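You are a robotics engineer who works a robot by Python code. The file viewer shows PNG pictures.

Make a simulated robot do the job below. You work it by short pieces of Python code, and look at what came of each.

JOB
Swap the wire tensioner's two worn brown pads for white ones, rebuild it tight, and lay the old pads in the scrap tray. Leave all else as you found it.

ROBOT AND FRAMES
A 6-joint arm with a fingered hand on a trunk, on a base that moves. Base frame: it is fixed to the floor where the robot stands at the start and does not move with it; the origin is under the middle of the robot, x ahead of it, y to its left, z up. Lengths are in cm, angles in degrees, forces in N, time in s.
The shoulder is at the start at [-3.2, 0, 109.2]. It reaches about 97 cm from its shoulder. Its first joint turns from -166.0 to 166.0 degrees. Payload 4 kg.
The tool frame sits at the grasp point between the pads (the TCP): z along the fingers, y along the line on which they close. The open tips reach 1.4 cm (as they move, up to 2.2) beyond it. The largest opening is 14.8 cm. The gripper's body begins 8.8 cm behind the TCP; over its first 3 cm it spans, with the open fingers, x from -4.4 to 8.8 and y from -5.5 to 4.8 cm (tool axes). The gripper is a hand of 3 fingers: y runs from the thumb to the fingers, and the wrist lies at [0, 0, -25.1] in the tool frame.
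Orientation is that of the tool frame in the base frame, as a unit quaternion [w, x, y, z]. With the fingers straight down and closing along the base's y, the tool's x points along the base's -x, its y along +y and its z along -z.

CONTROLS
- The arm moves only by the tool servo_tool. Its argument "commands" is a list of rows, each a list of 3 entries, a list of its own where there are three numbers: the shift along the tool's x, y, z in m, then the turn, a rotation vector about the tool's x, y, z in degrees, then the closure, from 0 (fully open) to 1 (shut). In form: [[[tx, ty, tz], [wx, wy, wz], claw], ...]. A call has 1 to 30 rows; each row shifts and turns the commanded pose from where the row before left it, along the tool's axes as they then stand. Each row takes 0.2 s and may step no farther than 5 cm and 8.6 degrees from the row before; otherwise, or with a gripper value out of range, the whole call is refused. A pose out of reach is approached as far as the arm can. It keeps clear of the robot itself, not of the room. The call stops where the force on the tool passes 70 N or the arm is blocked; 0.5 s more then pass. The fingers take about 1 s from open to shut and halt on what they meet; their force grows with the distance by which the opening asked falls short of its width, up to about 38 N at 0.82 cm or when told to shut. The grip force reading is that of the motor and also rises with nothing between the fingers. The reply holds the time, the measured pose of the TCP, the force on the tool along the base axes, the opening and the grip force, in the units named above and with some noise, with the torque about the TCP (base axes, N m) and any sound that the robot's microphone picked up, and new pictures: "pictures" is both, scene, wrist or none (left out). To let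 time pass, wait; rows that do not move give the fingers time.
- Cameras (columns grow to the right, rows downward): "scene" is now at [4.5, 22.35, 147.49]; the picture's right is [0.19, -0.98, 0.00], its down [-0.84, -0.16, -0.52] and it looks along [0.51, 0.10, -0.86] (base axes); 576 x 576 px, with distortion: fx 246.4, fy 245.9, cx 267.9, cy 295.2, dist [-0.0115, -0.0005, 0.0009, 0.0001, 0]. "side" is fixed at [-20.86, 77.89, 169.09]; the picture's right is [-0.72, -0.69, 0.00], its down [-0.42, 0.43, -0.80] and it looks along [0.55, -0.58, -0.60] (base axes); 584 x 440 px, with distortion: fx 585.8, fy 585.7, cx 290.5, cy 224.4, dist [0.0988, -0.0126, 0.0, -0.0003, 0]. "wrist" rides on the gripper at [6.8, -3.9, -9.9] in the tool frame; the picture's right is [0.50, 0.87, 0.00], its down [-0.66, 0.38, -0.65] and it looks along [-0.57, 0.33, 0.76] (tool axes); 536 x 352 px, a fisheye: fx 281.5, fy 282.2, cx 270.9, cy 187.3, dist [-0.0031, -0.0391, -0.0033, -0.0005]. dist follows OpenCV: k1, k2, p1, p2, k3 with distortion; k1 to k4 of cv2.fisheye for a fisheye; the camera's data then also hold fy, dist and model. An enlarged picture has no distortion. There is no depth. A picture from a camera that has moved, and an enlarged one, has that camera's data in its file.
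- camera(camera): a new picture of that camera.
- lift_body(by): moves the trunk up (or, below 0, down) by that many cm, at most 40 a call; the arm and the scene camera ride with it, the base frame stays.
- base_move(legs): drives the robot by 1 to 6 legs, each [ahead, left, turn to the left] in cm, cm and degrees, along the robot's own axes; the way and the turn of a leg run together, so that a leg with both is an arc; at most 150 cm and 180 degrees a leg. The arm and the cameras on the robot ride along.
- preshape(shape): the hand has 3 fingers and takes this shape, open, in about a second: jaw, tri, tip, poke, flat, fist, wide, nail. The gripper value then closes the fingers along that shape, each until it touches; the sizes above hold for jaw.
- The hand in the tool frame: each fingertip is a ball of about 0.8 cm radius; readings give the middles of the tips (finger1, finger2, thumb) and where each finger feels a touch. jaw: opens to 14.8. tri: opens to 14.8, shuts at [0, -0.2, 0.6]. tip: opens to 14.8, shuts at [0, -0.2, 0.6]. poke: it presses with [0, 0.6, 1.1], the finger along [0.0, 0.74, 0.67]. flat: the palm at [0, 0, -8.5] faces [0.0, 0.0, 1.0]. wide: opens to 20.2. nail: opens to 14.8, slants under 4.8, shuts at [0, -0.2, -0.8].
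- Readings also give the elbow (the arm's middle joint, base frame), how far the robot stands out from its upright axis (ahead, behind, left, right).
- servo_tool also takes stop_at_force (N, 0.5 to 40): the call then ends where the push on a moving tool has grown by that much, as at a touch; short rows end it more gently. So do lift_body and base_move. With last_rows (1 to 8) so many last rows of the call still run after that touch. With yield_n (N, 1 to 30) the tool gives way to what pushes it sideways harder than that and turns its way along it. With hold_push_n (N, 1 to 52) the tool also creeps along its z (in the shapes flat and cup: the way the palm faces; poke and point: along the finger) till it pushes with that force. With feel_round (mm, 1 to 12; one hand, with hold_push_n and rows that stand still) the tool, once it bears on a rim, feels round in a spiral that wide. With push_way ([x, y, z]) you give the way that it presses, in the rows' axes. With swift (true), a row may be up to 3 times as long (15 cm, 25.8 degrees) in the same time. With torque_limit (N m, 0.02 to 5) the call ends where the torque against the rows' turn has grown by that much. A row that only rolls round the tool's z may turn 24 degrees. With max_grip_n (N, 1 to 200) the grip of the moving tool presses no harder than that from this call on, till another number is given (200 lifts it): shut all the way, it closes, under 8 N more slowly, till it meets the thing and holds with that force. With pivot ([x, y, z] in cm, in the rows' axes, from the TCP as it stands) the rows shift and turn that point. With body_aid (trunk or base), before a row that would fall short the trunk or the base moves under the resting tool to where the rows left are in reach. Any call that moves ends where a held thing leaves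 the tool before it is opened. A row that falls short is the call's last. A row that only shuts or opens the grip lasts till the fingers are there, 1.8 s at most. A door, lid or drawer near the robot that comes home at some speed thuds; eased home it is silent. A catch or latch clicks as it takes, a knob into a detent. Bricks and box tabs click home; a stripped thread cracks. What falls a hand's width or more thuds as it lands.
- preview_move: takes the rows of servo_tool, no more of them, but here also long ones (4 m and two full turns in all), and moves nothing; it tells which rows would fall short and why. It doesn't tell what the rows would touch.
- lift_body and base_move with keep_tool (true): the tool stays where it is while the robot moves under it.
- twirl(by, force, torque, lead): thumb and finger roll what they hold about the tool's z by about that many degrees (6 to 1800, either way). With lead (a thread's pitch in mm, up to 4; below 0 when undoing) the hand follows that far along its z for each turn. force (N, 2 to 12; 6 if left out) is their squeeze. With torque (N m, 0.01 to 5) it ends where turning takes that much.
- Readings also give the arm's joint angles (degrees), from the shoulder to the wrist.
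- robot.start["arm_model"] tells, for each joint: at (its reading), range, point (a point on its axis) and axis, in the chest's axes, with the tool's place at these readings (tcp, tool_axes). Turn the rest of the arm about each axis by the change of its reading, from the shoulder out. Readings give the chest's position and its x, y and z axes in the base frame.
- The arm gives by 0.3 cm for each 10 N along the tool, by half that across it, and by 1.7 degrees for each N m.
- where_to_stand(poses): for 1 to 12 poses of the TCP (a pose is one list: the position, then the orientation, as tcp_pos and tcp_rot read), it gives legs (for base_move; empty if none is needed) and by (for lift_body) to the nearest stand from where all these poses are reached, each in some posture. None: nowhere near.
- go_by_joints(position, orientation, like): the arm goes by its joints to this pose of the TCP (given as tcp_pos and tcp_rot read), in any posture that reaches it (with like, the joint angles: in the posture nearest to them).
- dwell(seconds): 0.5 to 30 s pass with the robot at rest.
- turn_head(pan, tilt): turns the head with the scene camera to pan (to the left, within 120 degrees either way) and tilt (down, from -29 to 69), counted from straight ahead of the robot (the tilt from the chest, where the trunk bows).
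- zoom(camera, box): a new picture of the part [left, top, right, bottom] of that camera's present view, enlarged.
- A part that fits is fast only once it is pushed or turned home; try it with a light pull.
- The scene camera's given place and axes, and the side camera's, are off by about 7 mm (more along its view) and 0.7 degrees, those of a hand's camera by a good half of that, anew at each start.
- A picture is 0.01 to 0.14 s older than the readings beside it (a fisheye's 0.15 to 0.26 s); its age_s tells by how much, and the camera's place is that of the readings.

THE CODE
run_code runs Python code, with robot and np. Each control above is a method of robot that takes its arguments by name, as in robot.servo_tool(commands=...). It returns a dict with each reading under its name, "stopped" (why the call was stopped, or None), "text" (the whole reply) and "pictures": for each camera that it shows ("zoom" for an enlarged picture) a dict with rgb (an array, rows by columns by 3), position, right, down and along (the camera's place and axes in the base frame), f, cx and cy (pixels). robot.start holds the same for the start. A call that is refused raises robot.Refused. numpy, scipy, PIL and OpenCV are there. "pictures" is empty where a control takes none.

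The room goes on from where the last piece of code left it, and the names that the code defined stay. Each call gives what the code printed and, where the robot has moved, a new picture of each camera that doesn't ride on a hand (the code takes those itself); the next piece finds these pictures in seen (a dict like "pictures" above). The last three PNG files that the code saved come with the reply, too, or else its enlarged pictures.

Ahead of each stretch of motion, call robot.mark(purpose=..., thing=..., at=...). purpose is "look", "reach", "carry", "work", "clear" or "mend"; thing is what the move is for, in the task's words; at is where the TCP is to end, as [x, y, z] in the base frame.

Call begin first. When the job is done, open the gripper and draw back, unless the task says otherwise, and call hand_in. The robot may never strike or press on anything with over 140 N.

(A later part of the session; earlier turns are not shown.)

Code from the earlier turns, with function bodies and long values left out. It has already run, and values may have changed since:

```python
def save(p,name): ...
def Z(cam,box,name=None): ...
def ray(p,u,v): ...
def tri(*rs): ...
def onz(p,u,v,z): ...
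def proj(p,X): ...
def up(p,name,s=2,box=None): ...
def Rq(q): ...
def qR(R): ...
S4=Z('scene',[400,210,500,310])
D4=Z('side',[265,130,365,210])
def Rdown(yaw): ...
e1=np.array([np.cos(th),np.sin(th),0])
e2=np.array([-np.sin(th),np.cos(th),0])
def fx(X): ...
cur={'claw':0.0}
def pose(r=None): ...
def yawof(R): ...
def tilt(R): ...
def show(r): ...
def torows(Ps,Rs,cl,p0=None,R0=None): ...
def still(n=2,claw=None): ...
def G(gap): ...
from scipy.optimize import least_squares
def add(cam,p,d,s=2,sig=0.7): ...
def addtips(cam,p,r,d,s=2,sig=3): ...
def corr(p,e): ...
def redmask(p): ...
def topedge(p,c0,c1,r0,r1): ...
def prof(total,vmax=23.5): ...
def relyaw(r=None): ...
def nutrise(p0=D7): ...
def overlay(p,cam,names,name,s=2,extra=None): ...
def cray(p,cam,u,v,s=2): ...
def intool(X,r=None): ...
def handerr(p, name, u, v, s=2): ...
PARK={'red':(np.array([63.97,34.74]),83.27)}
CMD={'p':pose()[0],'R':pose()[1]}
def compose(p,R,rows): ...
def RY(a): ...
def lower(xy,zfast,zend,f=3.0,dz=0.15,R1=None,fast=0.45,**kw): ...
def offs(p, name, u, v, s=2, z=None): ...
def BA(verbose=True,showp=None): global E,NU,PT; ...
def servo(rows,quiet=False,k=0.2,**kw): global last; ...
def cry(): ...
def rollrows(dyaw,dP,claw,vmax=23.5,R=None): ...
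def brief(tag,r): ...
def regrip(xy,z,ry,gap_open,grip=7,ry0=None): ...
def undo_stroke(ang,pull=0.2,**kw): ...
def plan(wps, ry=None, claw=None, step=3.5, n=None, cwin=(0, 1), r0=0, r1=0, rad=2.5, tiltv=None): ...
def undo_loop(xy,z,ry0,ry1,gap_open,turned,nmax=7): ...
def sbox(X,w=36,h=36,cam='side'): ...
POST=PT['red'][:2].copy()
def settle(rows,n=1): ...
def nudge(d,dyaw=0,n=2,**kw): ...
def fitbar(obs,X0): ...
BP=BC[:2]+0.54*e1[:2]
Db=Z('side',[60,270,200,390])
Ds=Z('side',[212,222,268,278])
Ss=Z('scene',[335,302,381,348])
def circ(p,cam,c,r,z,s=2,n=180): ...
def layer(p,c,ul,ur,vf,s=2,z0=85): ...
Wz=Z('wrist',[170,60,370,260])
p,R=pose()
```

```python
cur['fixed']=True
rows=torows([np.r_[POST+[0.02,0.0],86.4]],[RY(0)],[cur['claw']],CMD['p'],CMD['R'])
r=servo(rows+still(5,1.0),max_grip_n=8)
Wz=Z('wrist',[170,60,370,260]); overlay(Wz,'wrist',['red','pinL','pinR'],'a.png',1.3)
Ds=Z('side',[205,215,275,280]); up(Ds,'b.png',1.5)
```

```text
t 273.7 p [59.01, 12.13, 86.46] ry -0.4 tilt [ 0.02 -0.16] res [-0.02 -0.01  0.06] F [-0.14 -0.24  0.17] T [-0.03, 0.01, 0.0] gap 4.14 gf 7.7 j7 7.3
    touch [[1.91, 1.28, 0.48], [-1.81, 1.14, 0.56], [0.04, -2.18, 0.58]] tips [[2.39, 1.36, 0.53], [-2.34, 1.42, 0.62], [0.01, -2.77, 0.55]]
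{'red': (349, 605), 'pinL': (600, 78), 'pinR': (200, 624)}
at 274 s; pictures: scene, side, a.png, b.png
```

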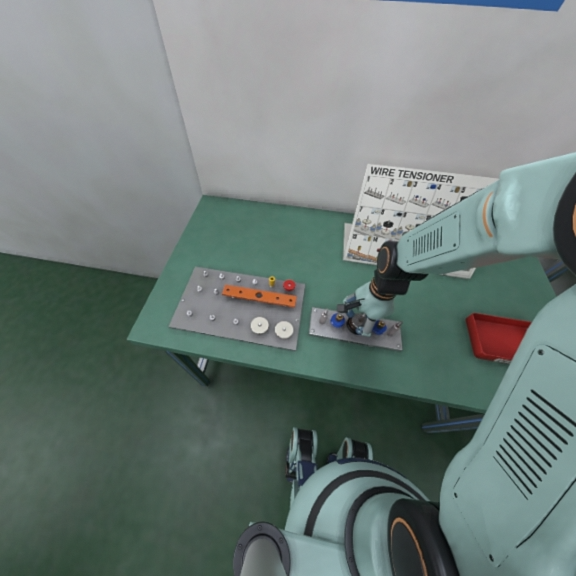

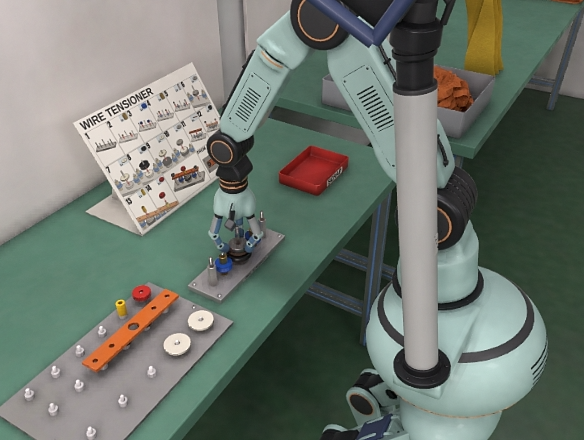

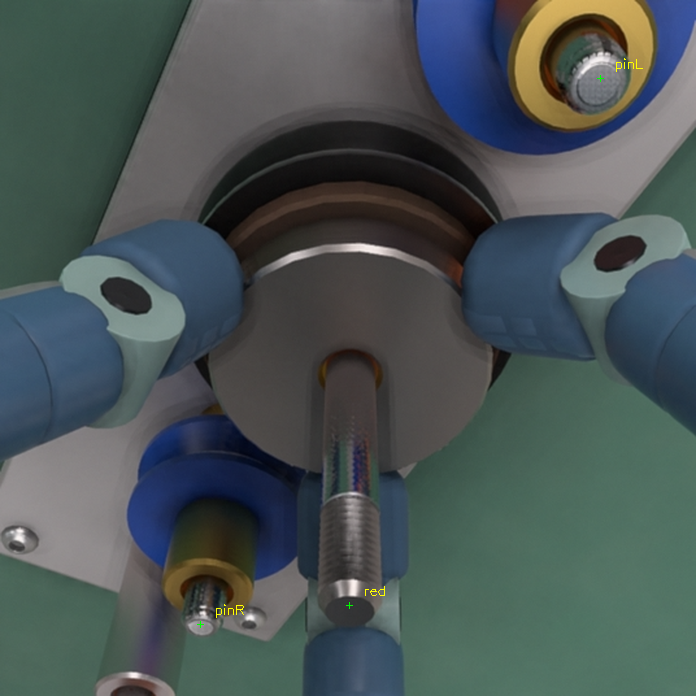

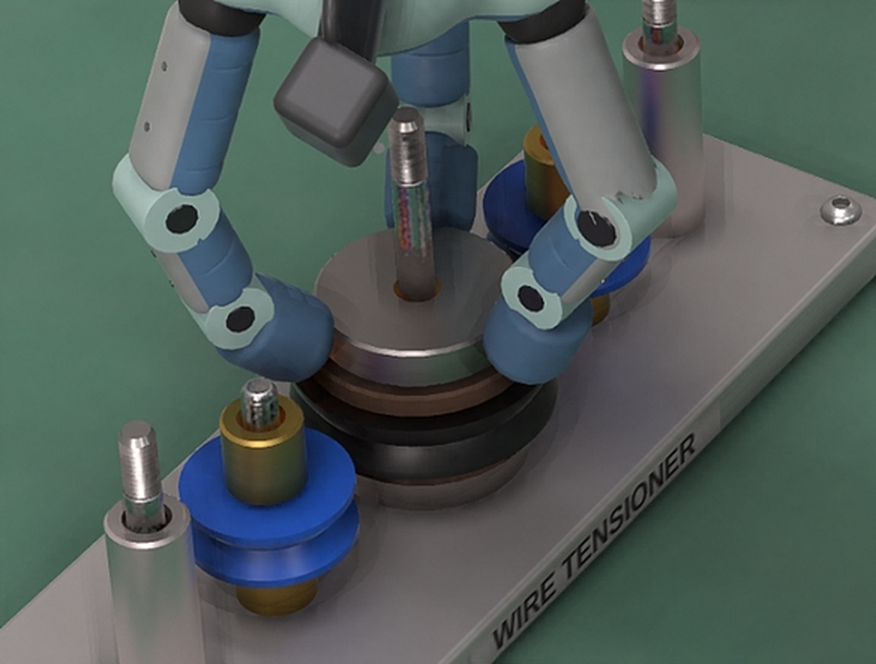

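```python
def rise(dz,f=4,step=0.5,**kw):
    p=CMD['p'].copy(); zs=[0.2]
    while zs[-1]<dz-1e-6: zs.append(min(dz,zs[-1]+(0.35 if len(zs)==1 else step)))
    Ps=[p+[0,0,z] for z in zs]
    return servo(torows(Ps,[CMD['R']]*len(Ps),[cur['claw']]*len(Ps),CMD['p'],CMD['R']),stop_at_force=f,**kw)
def held(r): return 'touch' in r and all(t is not None for t in r['touch'])
C4=PT['C4'].copy()
robot.mark(purpose='carry',thing='upper steel washer',at=[C4[0],C4[1],83.15])
r=rise(6.1)
if not r['stopped'] and held(r):
    cur['fixed']=False; p=CMD['p'].copy()
    r=servo(settle(plan([p+[0,0,1.3],[53,27,93.2],[C4[0],C4[1],89.5],[C4[0],C4[1],86.0]],ry=0,rad=3,step=3.3)),k=0.4)
    Wz=Z('wrist',[170,20,370,240]); overlay(Wz,'wrist',['C3','C4','C5','B4','B5'],'a.png',1.3)
    p,R=pose(); ex={'t0.4':p+R.apply([0,0,0.4]),'tp':p+R.apply([0,0,p[2]-83.0])}
    Dz=Z('side',sbox(C4+[0,0,1.5],66,50)); overlay(Dz,'side',['C4'],'b.png',1.3,ex)
    print({k:(proj(corr(Wz,E['wrist']),v)*1.3).round() for k,v in ex.items()})
```

```text
t 276.7 p [58.98, 12.16, 92.45] ry -0.4 tilt [ 0.09 -0.07] res [-0.05  0.02 -0.05] F [-0.7  0.2 -1.6] T [-0.01, 0.04, -0.02] gap 4.14 gf 7.9 j7 6.9
    touch [[1.86, 1.2, 0.53], [-1.9, 1.18, 0.58], [-0.01, -2.17, 0.59]] tips [[2.39, 1.36, 0.53], [-2.34, 1.42, 0.62], [0.01, -2.77, 0.55]]
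t 281.3 p [44.95, 51.85, 86.06] ry 0.1 tilt [ 0.09 -0.07] res [-0.01  0.05  0.06] F [-0.4 -0.7 -1.1] T [0.0, 0.0, -0.01] gap 4.11 gf 8.1 j7 58.0
    touch [[1.9, 1.26, 0.47], [-1.9, 1.17, 0.58], [-0.01, -2.22, 0.55]] tips [[2.39, 1.36, 0.53], [-2.34, 1.42, 0.62], [0.01, -2.77, 0.55]]
{'C3': (214, 616), 'C4': (351, 411), 'C5': (582, 61), 'B4': (558, 660)}
{'C4': (401, 355), 't0.4': (368, 247), 'tp': (399, 358)}
{'t0.4': array([352., 484.]), 'tp': array([352., 409.])}
at 281 s; pictures: scene, side, a.png, b.png
```

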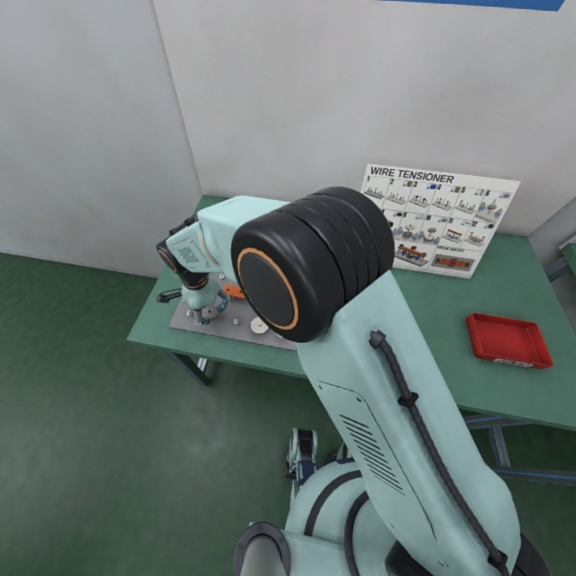

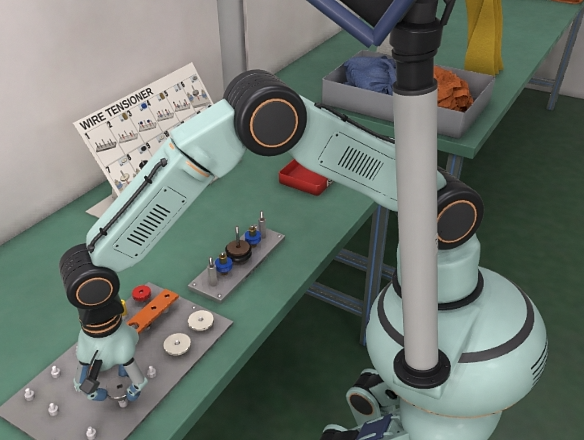

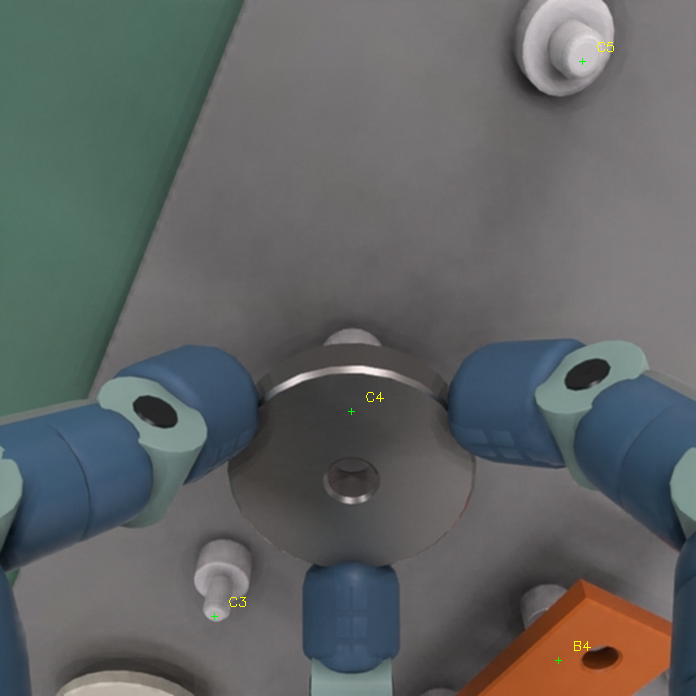

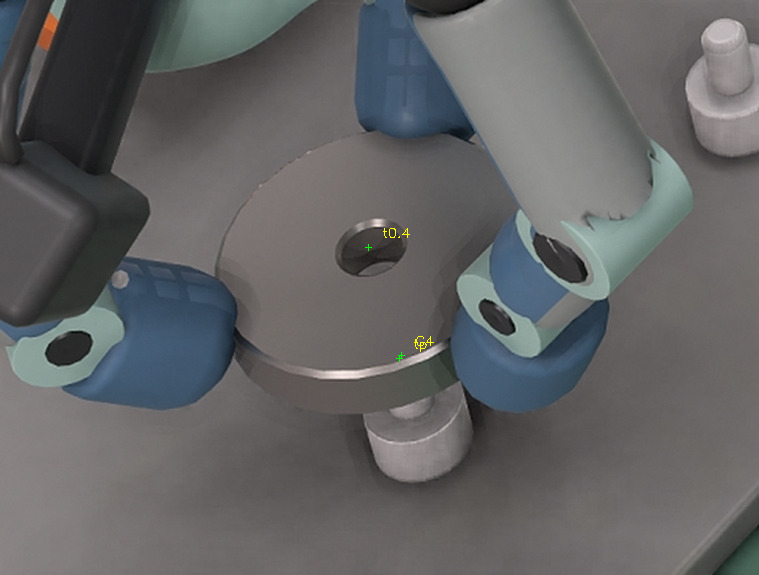

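```python
r=lower(CMD['p'][:2]+[0.02,-0.02],84.7,82.8,dz=0.17)
if r['stopped'] and r['tcp_pos'][2]<83.5:
    PARK['washer']=(CMD['p'][:2].copy(),r['tcp_pos'][2])
    robot.mark(purpose='clear',thing='upper steel washer',at=[C4[0],C4[1],87])
    r=servo(still(1,G(5.7)),k=0.3)
    robot.mark(purpose='reach',thing='upper brown pad',at=[POST[0],POST[1],85.8])
    p=CMD['p'].copy()
    r=servo(settle(plan([[p[0],p[1],89],[54,25,93.4],[POST[0],POST[1],93.6],[POST[0],POST[1],86.9]],ry=0,claw=G(6.3),rad=2.6,cwin=(0.3,0.7))),k=0.4)
    Wz=Z('wrist',[170,60,370,260]); overlay(Wz,'wrist',['red','pinL','pinR'],'a.png',1.3)
    p,R=pose(); print({z:(proj(corr(Wz,E['wrist']),p+R.apply([0,0,p[2]-z]))*1.3).round() for z in (85.05,90.76)})
    Ds=Z('side',[212,222,268,278]); up(Ds,'b.png',1.6)
```

```text
t 284.5 p [45.02, 51.78, 83.27] ry 0.1 tilt [ 0.09 -0.07] res [ 0.04 -0.02 -0.01] F [-1.9  0.2  0.1] T [0.01, 0.0, 0.02] gap 4.05 gf 8.6 j7 58.2
    touch [[1.89, 1.23, 0.66], [-1.89, 1.2, 0.62], [0.0, -2.17, 0.59]] tips [[2.45, 1.35, 0.6], [-2.34, 1.42, 0.62], [0.01, -2.77, 0.64]]
    STOP stopped in row 13: the force on the tool changed by as much as was ask
t 285.5 p [45.05, 51.78, 83.26] ry 0.1 tilt [ 0.09 -0.07] res [ 0.07 -0.02 -0.02] F [-0.6  -0.23  0.45] T [0.02, 0.01, 0.01] gap 5.77 gf 0.0 j7 58.2
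t 290.4 p [59.03, 12.03, 86.89] ry 0.1 tilt [ 0.02 -0.16] res [ 0.02 -0.11 -0.01] F [-0.9  0.4 -0.4] T [0.01, 0.02, -0.03] gap 6.25 gf 0.2 j7 6.9
{'red': (352, 582), 'pinL': (595, 79), 'pinR': (204, 608)}
{85.05: array([349., 334.]), 90.76: array([348., 586.])}
at 290 s; pictures: scene, side, a.png, b.png
```

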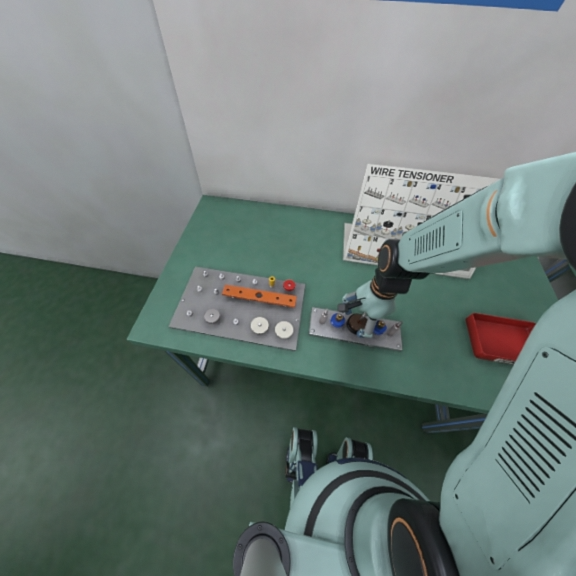

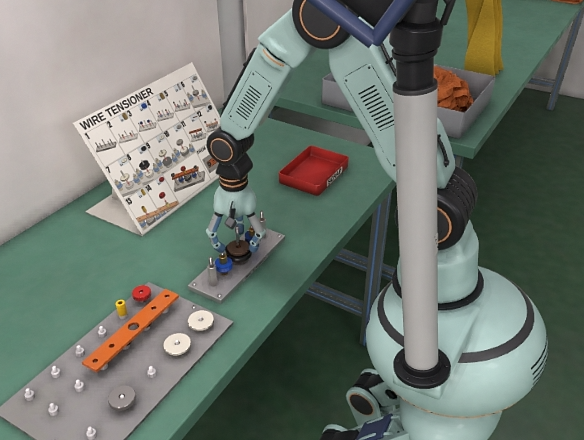

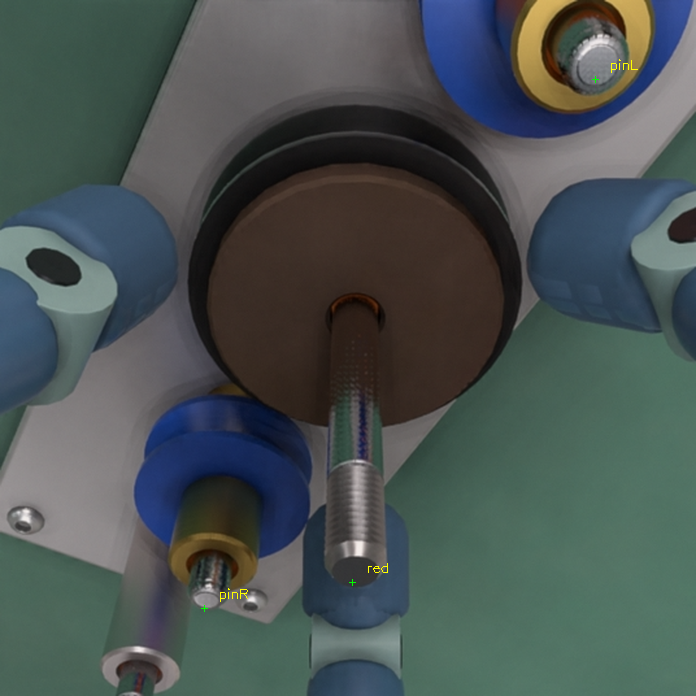

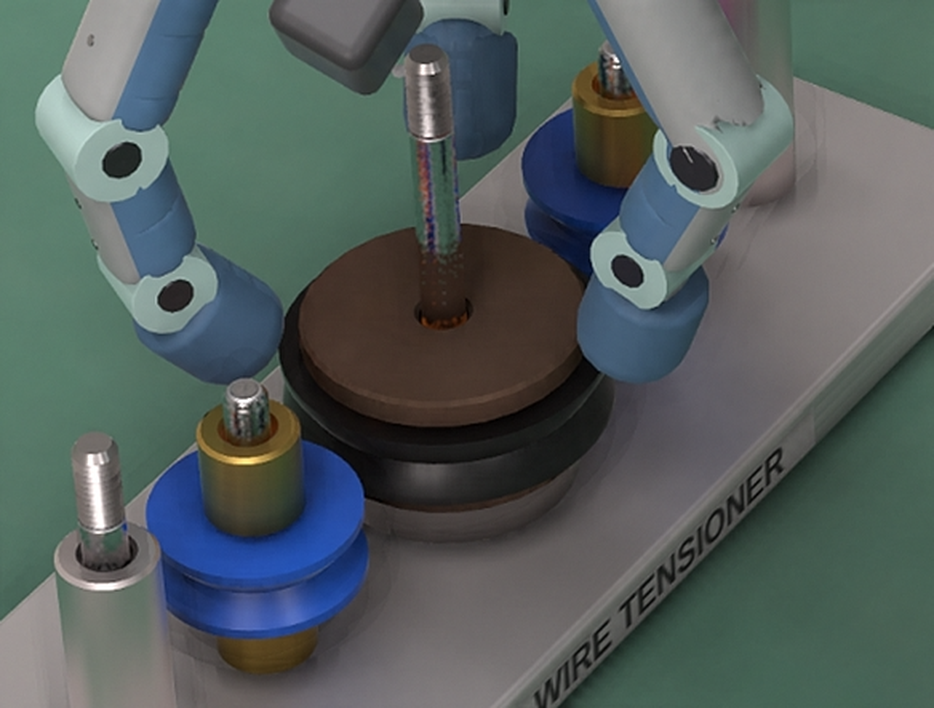

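```python
print(handerr(Wz,'red',356,571,1.3),handerr(Wz,'pinL',598,65,1.3),handerr(Wz,'pinR',206,598,1.3))
print(offs(Wz,'red',356,571,1.3),offs(Wz,'red',356,315,1.3,z=85.05),CMD['p'])
```

```text
[ 0.105 -0.187] [ 0.105 -0.118] [ 0.15  -0.267]
[-0.123  0.282] [-0.168  0.365] [59.01862174 12.09321988 86.896     ]
at 290 s; pictures: none, as the robot has not moved
```

```python
cur['fixed']=True
tgt=np.r_[CMD['p'][:2]+[-0.10,0.2],85.72]
r=servo(settle(plan([tgt],ry=0,claw=G(6.0),n=3)))
r=servo(still(5,1.0),max_grip_n=6)
Wz=Z('wrist',[170,60,370,260]); overlay(Wz,'wrist',['red','pinL','pinR'],'a.png',1.3)
Ds=Z('side',[212,222,268,278]); up(Ds,'b.png',1.6)
```

```text
t 291.3 p [58.87, 12.43, 85.84] ry 0.1 tilt [0. 0.] res [-0.05  0.14  0.12] F [-0.3 -0.7 -0.3] T [-0.01, 0.01, 0.0] gap 6.07 gf 0.1 j7 7.4
t 293.5 p [58.83, 12.3, 85.8] ry 0.1 tilt [ 0.27 -0.21] res [-0.08 -0.02  0.06] F [ 0.92 -0.87  1.48] T [-0.08, -0.08, 0.02] gap 4.66 gf 4.9 j7 7.8
    touch [[2.14, 1.26, 0.9], [-2.28, 1.38, 1.02], [-0.03, -2.59, 0.87]] tips [[2.49, 1.37, 0.51], [-2.69, 1.44, 0.57], [-0.02, -3.06, 0.47]]
{'red': (341, 653), 'pinL': (600, 118), 'pinR': (191, 653)}
at 294 s; pictures: scene, side, a.png, b.png
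```

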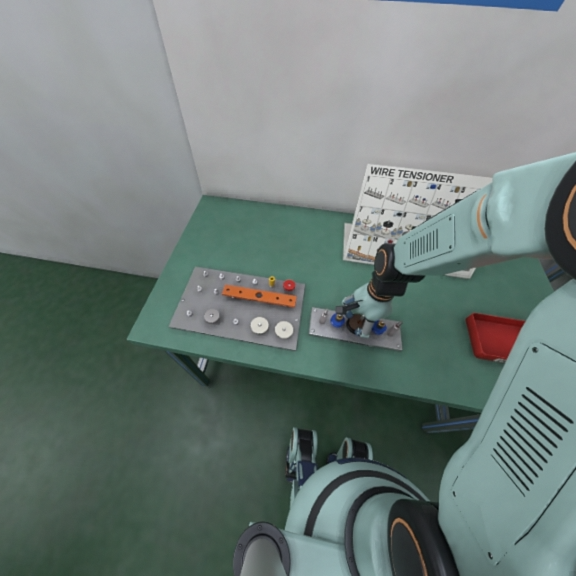

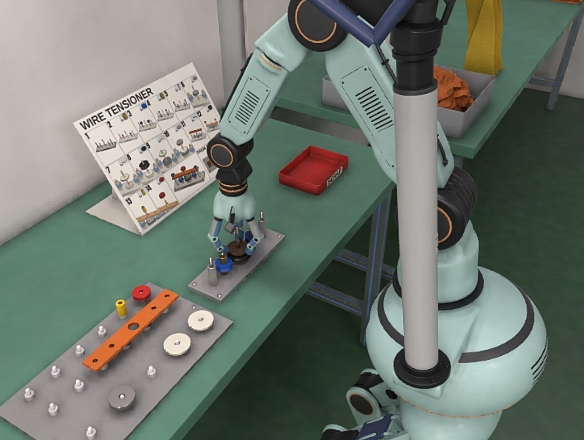

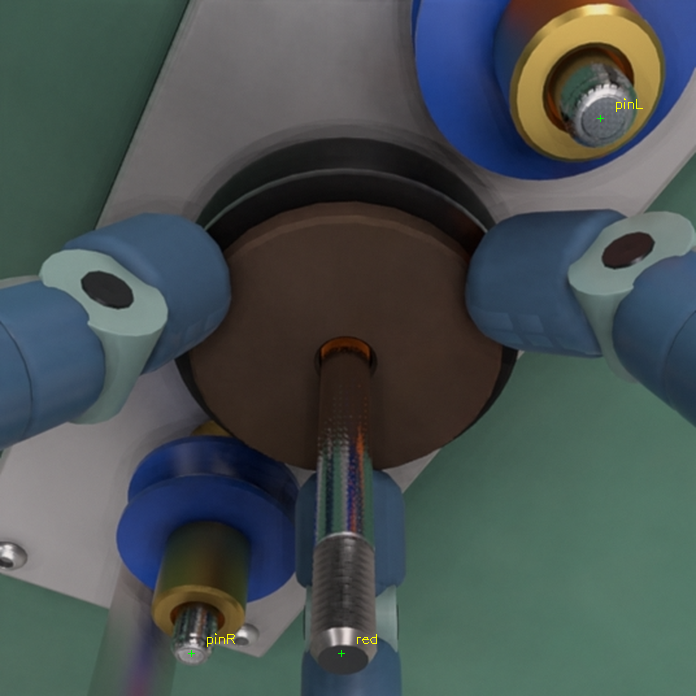

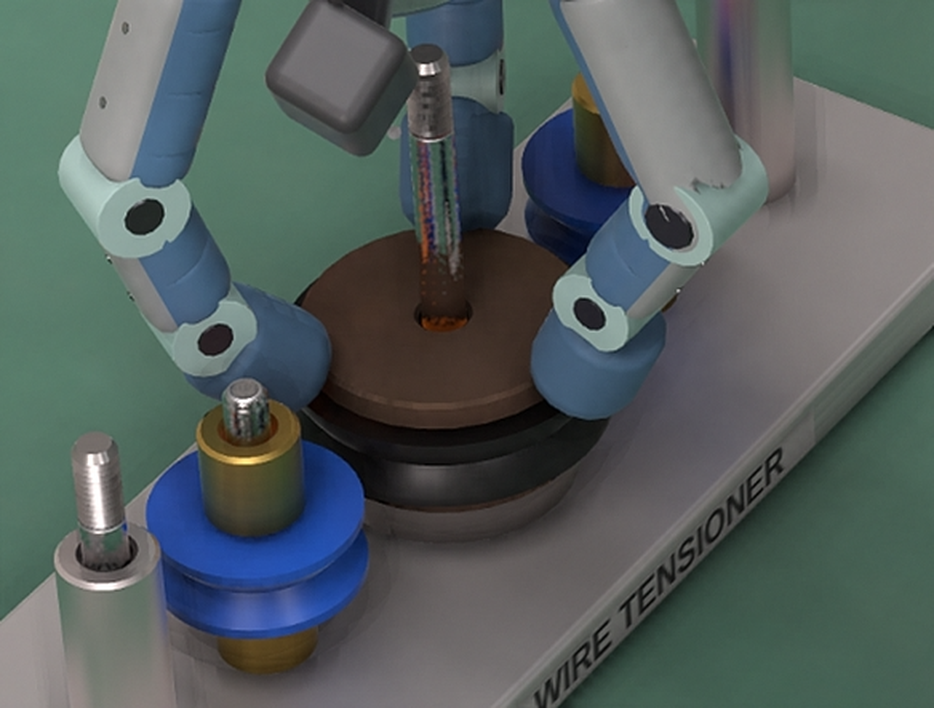

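```python
robot.mark(purpose='mend',thing='upper brown pad',at=[POST[0],POST[1],85.45])
rows=still(1,G(6.0)); cur['claw']=G(6.0)
rows+=plan([CMD['p']+[0.05,-0.05,-0.32]],ry=0,n=2)
r=servo(settle(rows))
r=servo(still(6,1.0),max_grip_n=6)
Wz=Z('wrist',[170,60,370,260]); overlay(Wz,'wrist',['red','pinL','pinR'],'a.png',1.3)
Ds=Z('side',[212,222,268,278]); up(Ds,'b.png',1.6)
```

```text
t 295.1 p [59.04, 12.29, 85.44] ry 0.1 tilt [ 0.09 -0.07] res [0.08 0.02 0.02] F [-0.6  0.1  0.4] T [0.0, 0.01, -0.02] gap 6.14 gf 0.1 j7 7.3
t 296.9 p [59.01, 12.25, 85.65] ry 0.1 tilt [ 0.11 -0.23] res [ 0.03 -0.02  0.22] F [-0.01 -0.09  1.32] T [0.01, -0.04, 0.03] gap 4.84 gf 6.4 j7 7.4
    touch [[2.22, 1.31, 0.69], [-2.24, 1.38, 0.82], [0.03, -2.53, 0.72]] tips [[2.52, 1.46, 0.6], [-2.73, 1.43, 0.59], [-0.02, -3.1, 0.47]]
{'red': (330, 669), 'pinL': (594, 121), 'pinR': (181, 664)}
at 297 s; pictures: scene, side, a.png, b.png
```

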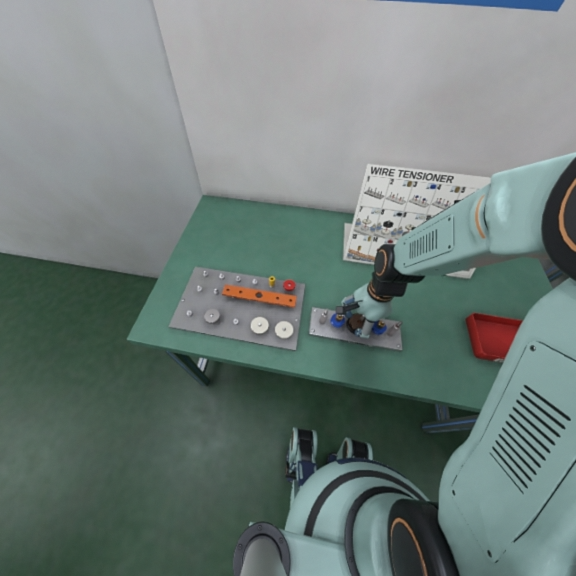

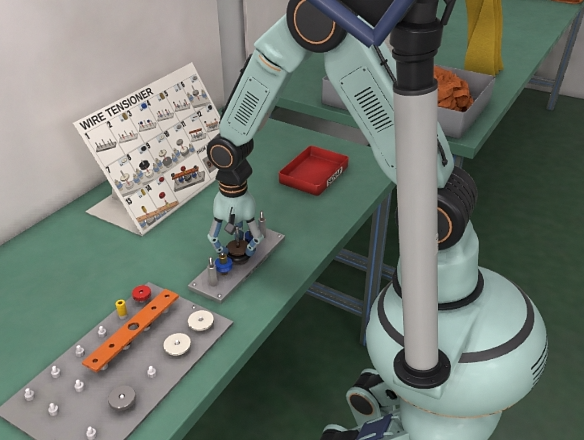

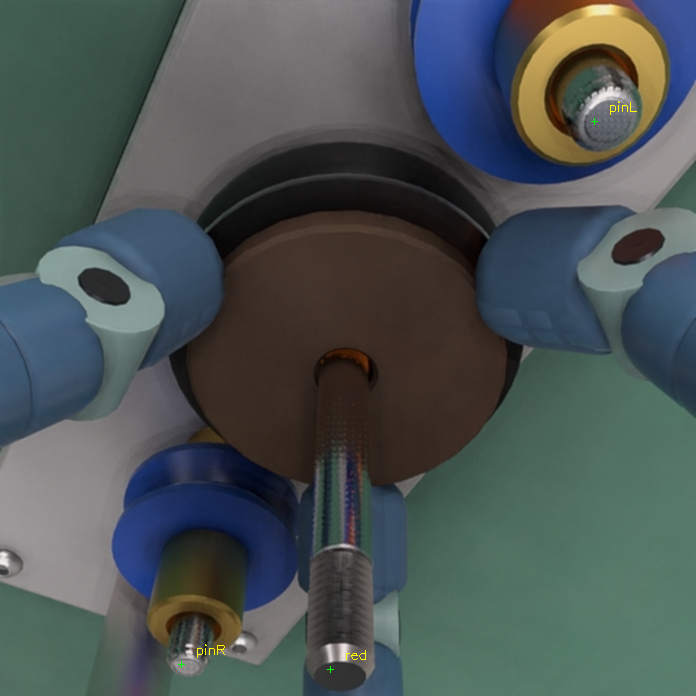

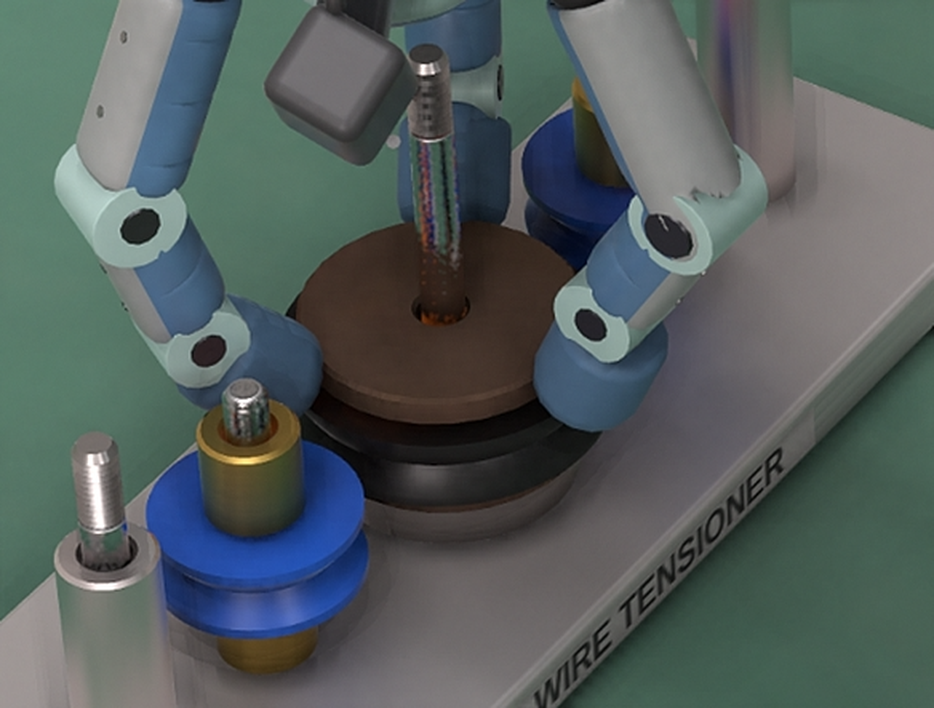

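```python
def tray():
    out={}
    for k in ('tBL','tBR','tFR','tFL'):
        pass
TR={}
for k,(a,b) in {'tBL':((240,350),(188,466)),'tBR':((778,338),(535,175)),'tFR':((972,645),(950,298)),'tFL':((383,662),(622,614))}.items():
    X,e=tri(cray(S4,'scene',*a),cray(D4,'side',*b)); TR[k]=X; print(k,X.round(2),fx(X),np.round(e,2))
robot.mark(purpose='carry',thing='upper brown pad',at=[69.5,-26.5,81.8])
CMD['p'][:2]+=[0.0,-0.0]
r=rise(3.0,f=3)
Ds=Z('side',[212,212,268,268]); up(Ds,'b.png',1.3)
```

```text
tBL [ 76.06 -18.12  83.69] [ 70.21 -34.4   83.69] [0. 0.]
tBR [ 79.57 -34.59  83.79] [ 70.02 -51.24  83.79] [0.05 0.05]
tFR [ 67.78 -37.45  83.66] [ 57.89 -51.43  83.66] [0.05 0.05]
tFL [ 63.94 -20.59  83.7 ] [ 57.85 -34.15  83.7 ] [0. 0.]
t 298.7 p [58.84, 12.22, 88.41] ry 0.1 tilt [ 0.09 -0.07] res [-0.14 -0.05 -0.02] F [ 1.  -0.8 -1. ] T [-0.02, 0.02, 0.01] gap 4.8 gf 6.0 j7 7.2
    touch [[2.06, 1.31, 0.53], [-2.16, 1.41, 0.6], [-0.03, -2.64, 0.64]] tips [[2.52, 1.46, 0.6], [-2.79, 1.49, 0.51], [-0.02, -3.1, 0.47]]
at 299 s; pictures: scene, side, b.png
```

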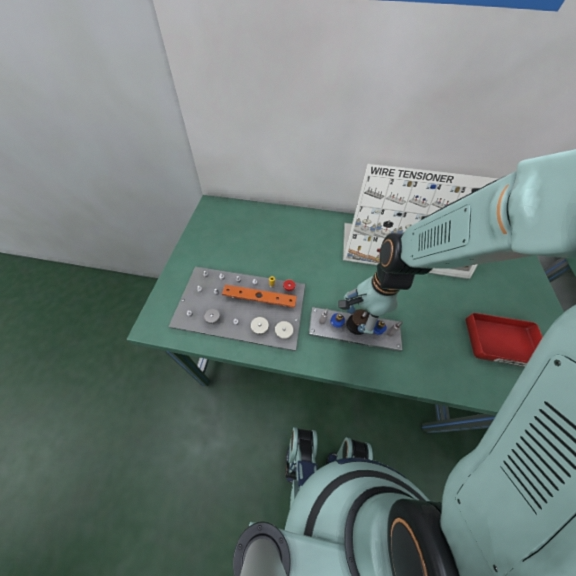

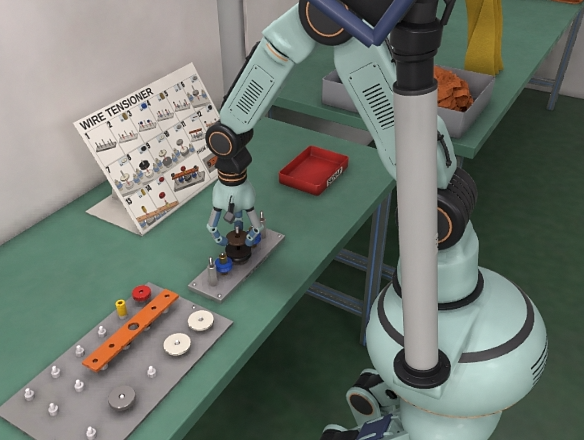

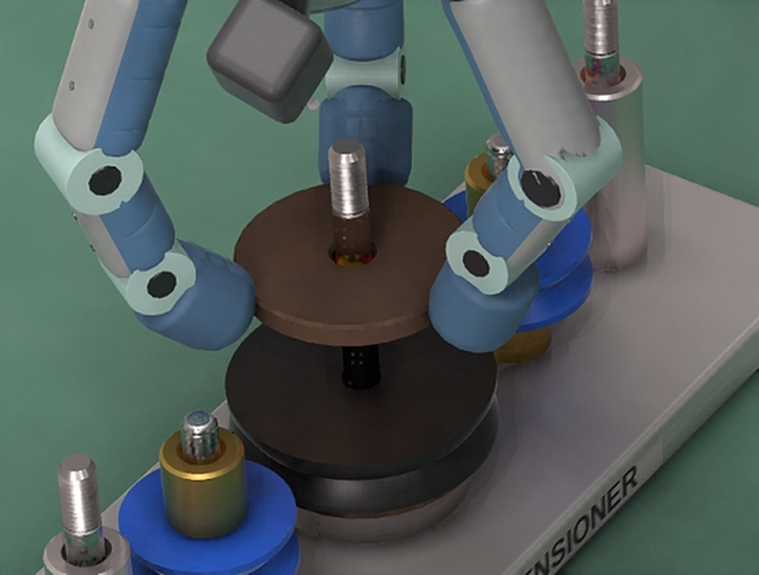

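```python
def W(a,b,z): return a*e1+b*e2+np.array([0,0,z])
p=CMD['p'].copy()
Ps=[p+[0.06,-0.07,z] for z in (0.3,0.75,1.25,1.75,2.25,2.75,3.25,3.75)]
r=servo(torows(Ps,[CMD['R']]*len(Ps),[1.0]*len(Ps),CMD['p'],CMD['R']),stop_at_force=3)
T1=W(64.7,-45.6,81.7)
if not r['stopped'] and held(r):
    cur['fixed']=False; p=CMD['p'].copy()
    robot.mark(purpose='carry',thing='upper brown pad',at=list(T1))
    rows=settle(plan([p+[0,0,1.2],W(62,-18,93),np.r_[T1[:2],90],np.r_[T1[:2],85.3]],ry=15,rad=3,step=3.3))
    print(robot.preview_move(commands=rows)['text'])
    r=servo(rows,k=0.4)
    Wz=Z('wrist',[90,0,450,330]); up(Wz,'a.png',1.3)
    Dz=Z('side',[262,115,372,205]); up(Dz,'b.png',1.5)
```

```text
t 300.7 p [58.96, 12.16, 92.23] ry 0.1 tilt [ 0.09 -0.07] res [-0.08 -0.04  0.05] F [ 0.   0.3 -0.2] T [0.0, 0.03, 0.01] gap 4.76 gf 5.8 j7 6.8
    touch [[2.13, 1.4, 0.63], [-2.21, 1.36, 0.56], [-0.04, -2.47, 0.68]] tips [[2.6, 1.47, 0.61], [-2.73, 1.58, 0.64], [-0.02, -3.1, 0.47]]
every row is in reach
fingertips at the last pose, as now bent (base frame): [[73.2, -27.3, 84.7], [75.7, -31.9, 84.7], [70.3, -31.7, 84.8]]
t 305.7 p [73.06, -30.34, 85.38] ry 14.9 tilt [-0.22 -0.14] res [-0.08 -0.08  0.08] F [ 0.3 -0.2 -0.6] T [0.01, 0.01, -0.01] gap 4.76 gf 5.9 j7 -61.0
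    touch [[2.12, 1.41, 0.58], [-2.14, 1.43, 0.69], [0.05, -2.5, 0.62]] tips [[2.6, 1.47, 0.61], [-2.75, 1.47, 0.57], [-0.02, -3.1, 0.47]]
at 306 s; pictures: scene, side, a.png, b.png
```

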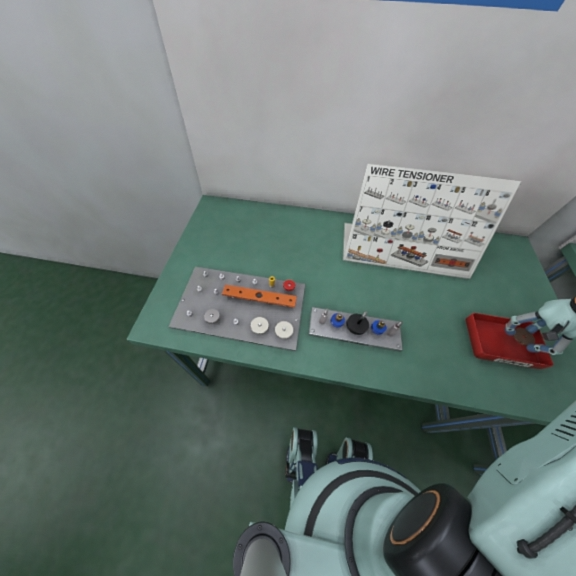

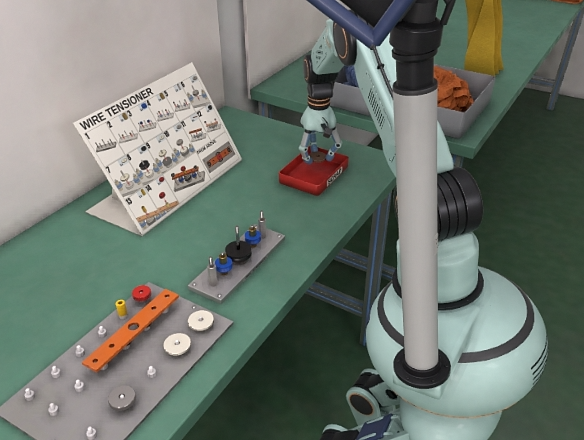

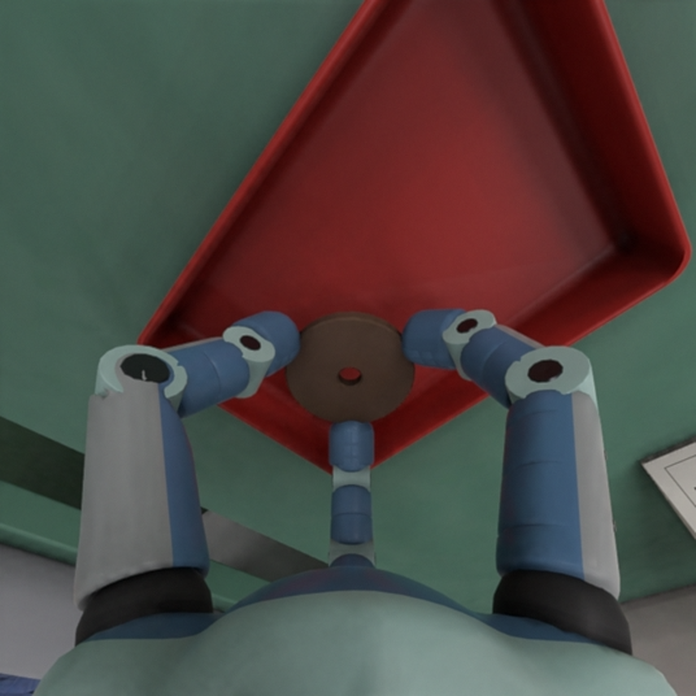

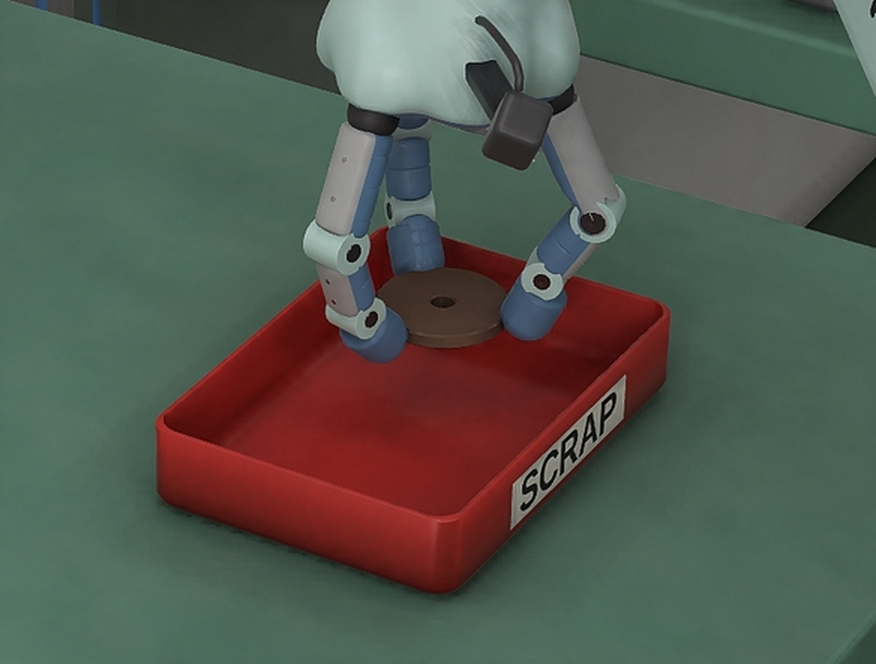

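```python
for n,(u,v) in {'FR':(137,341),'BL':(692,258)}.items():
    o,d=cray(Wz,'wrist',u,v,1.3); X=o+d*(83.7-o[2])/d[2]; print(n,fx(X))
r=lower(CMD['p'][:2],82.5,81.3,f=2.5,dz=0.16)
if r['stopped'] and r['tcp_pos'][2]<82.3:
    robot.mark(purpose='clear',thing='upper brown pad',at=[T1[0],T1[1],88])
    r=servo([[[0,0,-0.001],[0,0,0],G(5.8)]]+still(1,G(5.8)),k=0.3)
Dz=Z('side',[262,115,372,205]); up(Dz,'b.png',1.5)
```

```text
FR [ 57.71 -50.99  83.7 ]
BL [ 69.82 -34.39  83.7 ]
t 309.0 p [73.02, -30.32, 81.89] ry 14.8 tilt [ 0.26 -0.02] res [-0.09 -0.03  0.  ] F [0.6 0.6 1.5] T [0.0, -0.02, 0.01] gap 4.82 gf 5.9 j7 -61.8
    touch [[2.07, 1.3, 0.53], [-2.24, 1.34, 0.71], [-0.01, -2.57, 0.59]] tips [[2.52, 1.45, 0.51], [-2.75, 1.47, 0.57], [-0.02, -3.1, 0.47]]
    STOP stopped in row 14: the force on the tool changed by as much as was ask
t 309.8 p [73.1, -30.28, 81.96] ry 14.8 tilt [ 0.26 -0.02] res [-0.01  0.01 -0.03] F [-0.4 -0.1 -1.1] T [-0.05, -0.01, -0.02] gap 5.61 gf 0.2 j7 -61.6
at 310 s; pictures: scene, side, b.png
```

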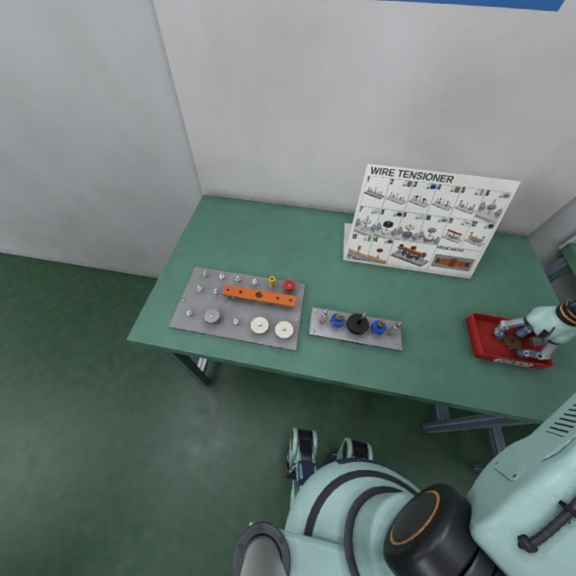

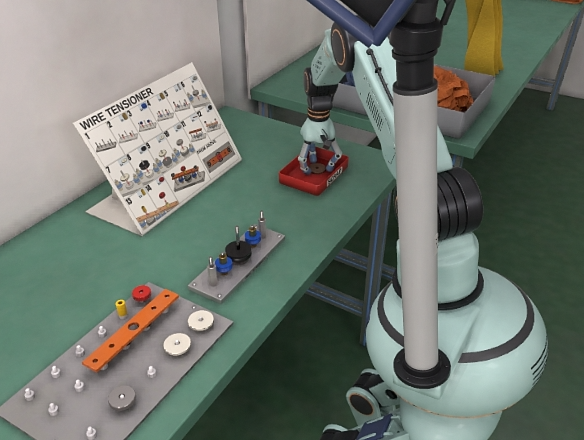

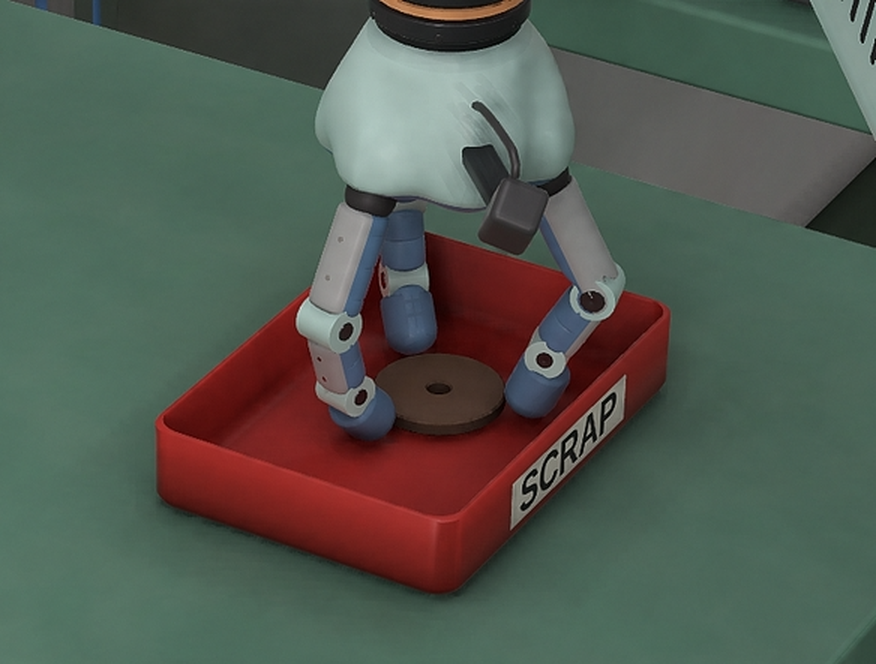

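```python
robot.mark(purpose='reach',thing='black pulley',at=[POST[0],POST[1],84.35])
p=CMD['p'].copy(); q=POST+0.1*e1[:2]
r=servo(settle(plan([[p[0],p[1],89],W(61.5,-16,93.5),[q[0],q[1],93.8],[q[0],q[1],86.3]],ry=0,claw=G(7.0),rad=2.6,cwin=(0.3,0.7),r0=4,r1=4)),k=0.4)
def wcheck(z,name='a.png',s=1.3,names=('red','pinL','pinR')):
    global Wz
    Wz=Z('wrist',[170,60,370,260]); overlay(Wz,'wrist',list(names),name,s)
    p,R=pose(); print({zz:(proj(corr(Wz,E['wrist']),p+R.apply([0,0,p[2]-zz]))*s).round() for zz in (z,90.76)})
wcheck(84.42)
```

```text
t 315.2 p [58.86, 12.14, 86.33] ry -0.0 tilt [-0.02  0.16] res [-0.25 -0.02  0.03] F [-0.1 -0.7  0.4] T [0.04, 0.0, 0.01] gap 7.01 gf 0.0 j7 6.5
{'red': (354, 620), 'pinL': (607, 94), 'pinR': (202, 635)}
{84.42: array([347., 323.]), 90.76: array([345., 615.])}
at 315 s; pictures: scene, side, a.png
```

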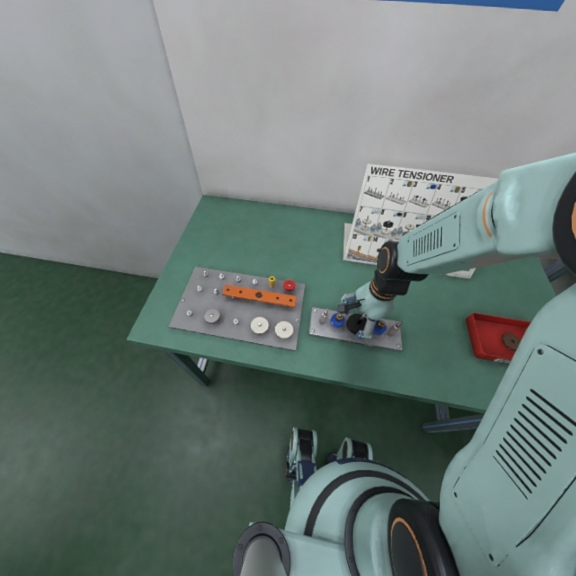

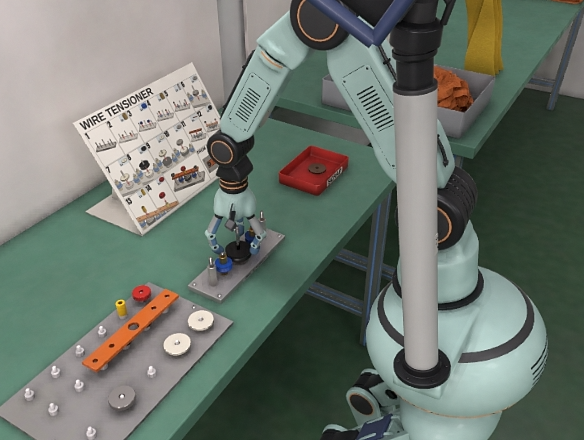

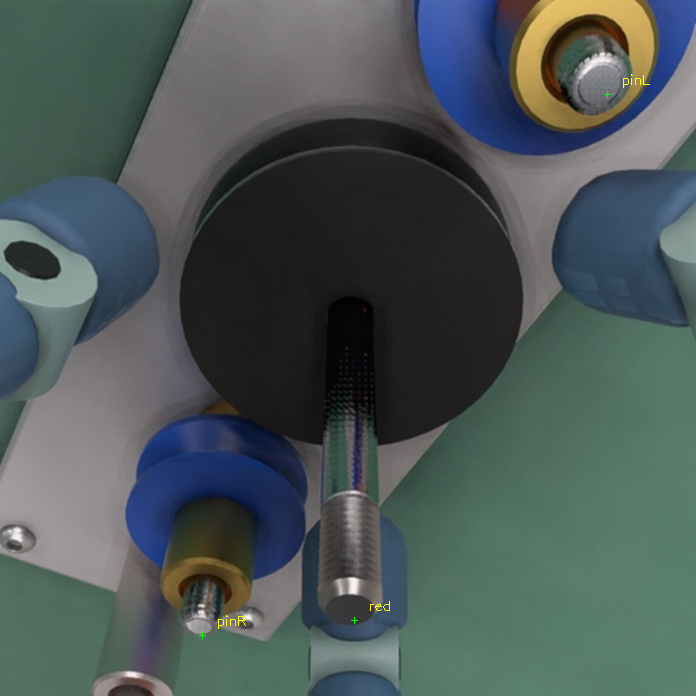

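```python
cur['fixed']=True
r=lower(CMD['p'][:2]+0.04*e1[:2],84.7,84.35,f=2.5,dz=0.2,fast=0.4)
if not r['stopped']:
    r=servo(still(6,1.0),max_grip_n=8)
wcheck(84.42)
Ds=Z('side',[205,215,275,280]); up(Ds,'b.png',1.5)
```

```text
t 317.1 p [59.1, 12.13, 84.34] ry -0.0 tilt [-0.02  0.16] res [ 0.05 -0.03 -0.01] F [ 0.1 -0.4  0.4] T [-0.02, 0.02, -0.01] gap 7.01 gf 0.0 j7 6.7
t 319.3 p [59.13, 12.14, 84.36] ry -0.0 tilt [-0.02  0.16] res [ 0.07 -0.01  0.01] F [-0.18 -0.14 -0.13] T [-0.01, 0.01, -0.01] gap 5.57 gf 8.6 j7 6.7
    touch [[2.48, 1.61, 0.5], [-2.35, 1.49, 0.61], [0.04, -3.01, 0.43]] tips [[2.97, 1.72, 0.47], [-3.02, 1.69, 0.63], [0.01, -3.56, 0.53]]
{'pinL': (661, 152)}
{84.42: array([363., 393.]), 90.76: array([368., 769.])}
at 319 s; pictures: scene, side, a.png, b.png
```

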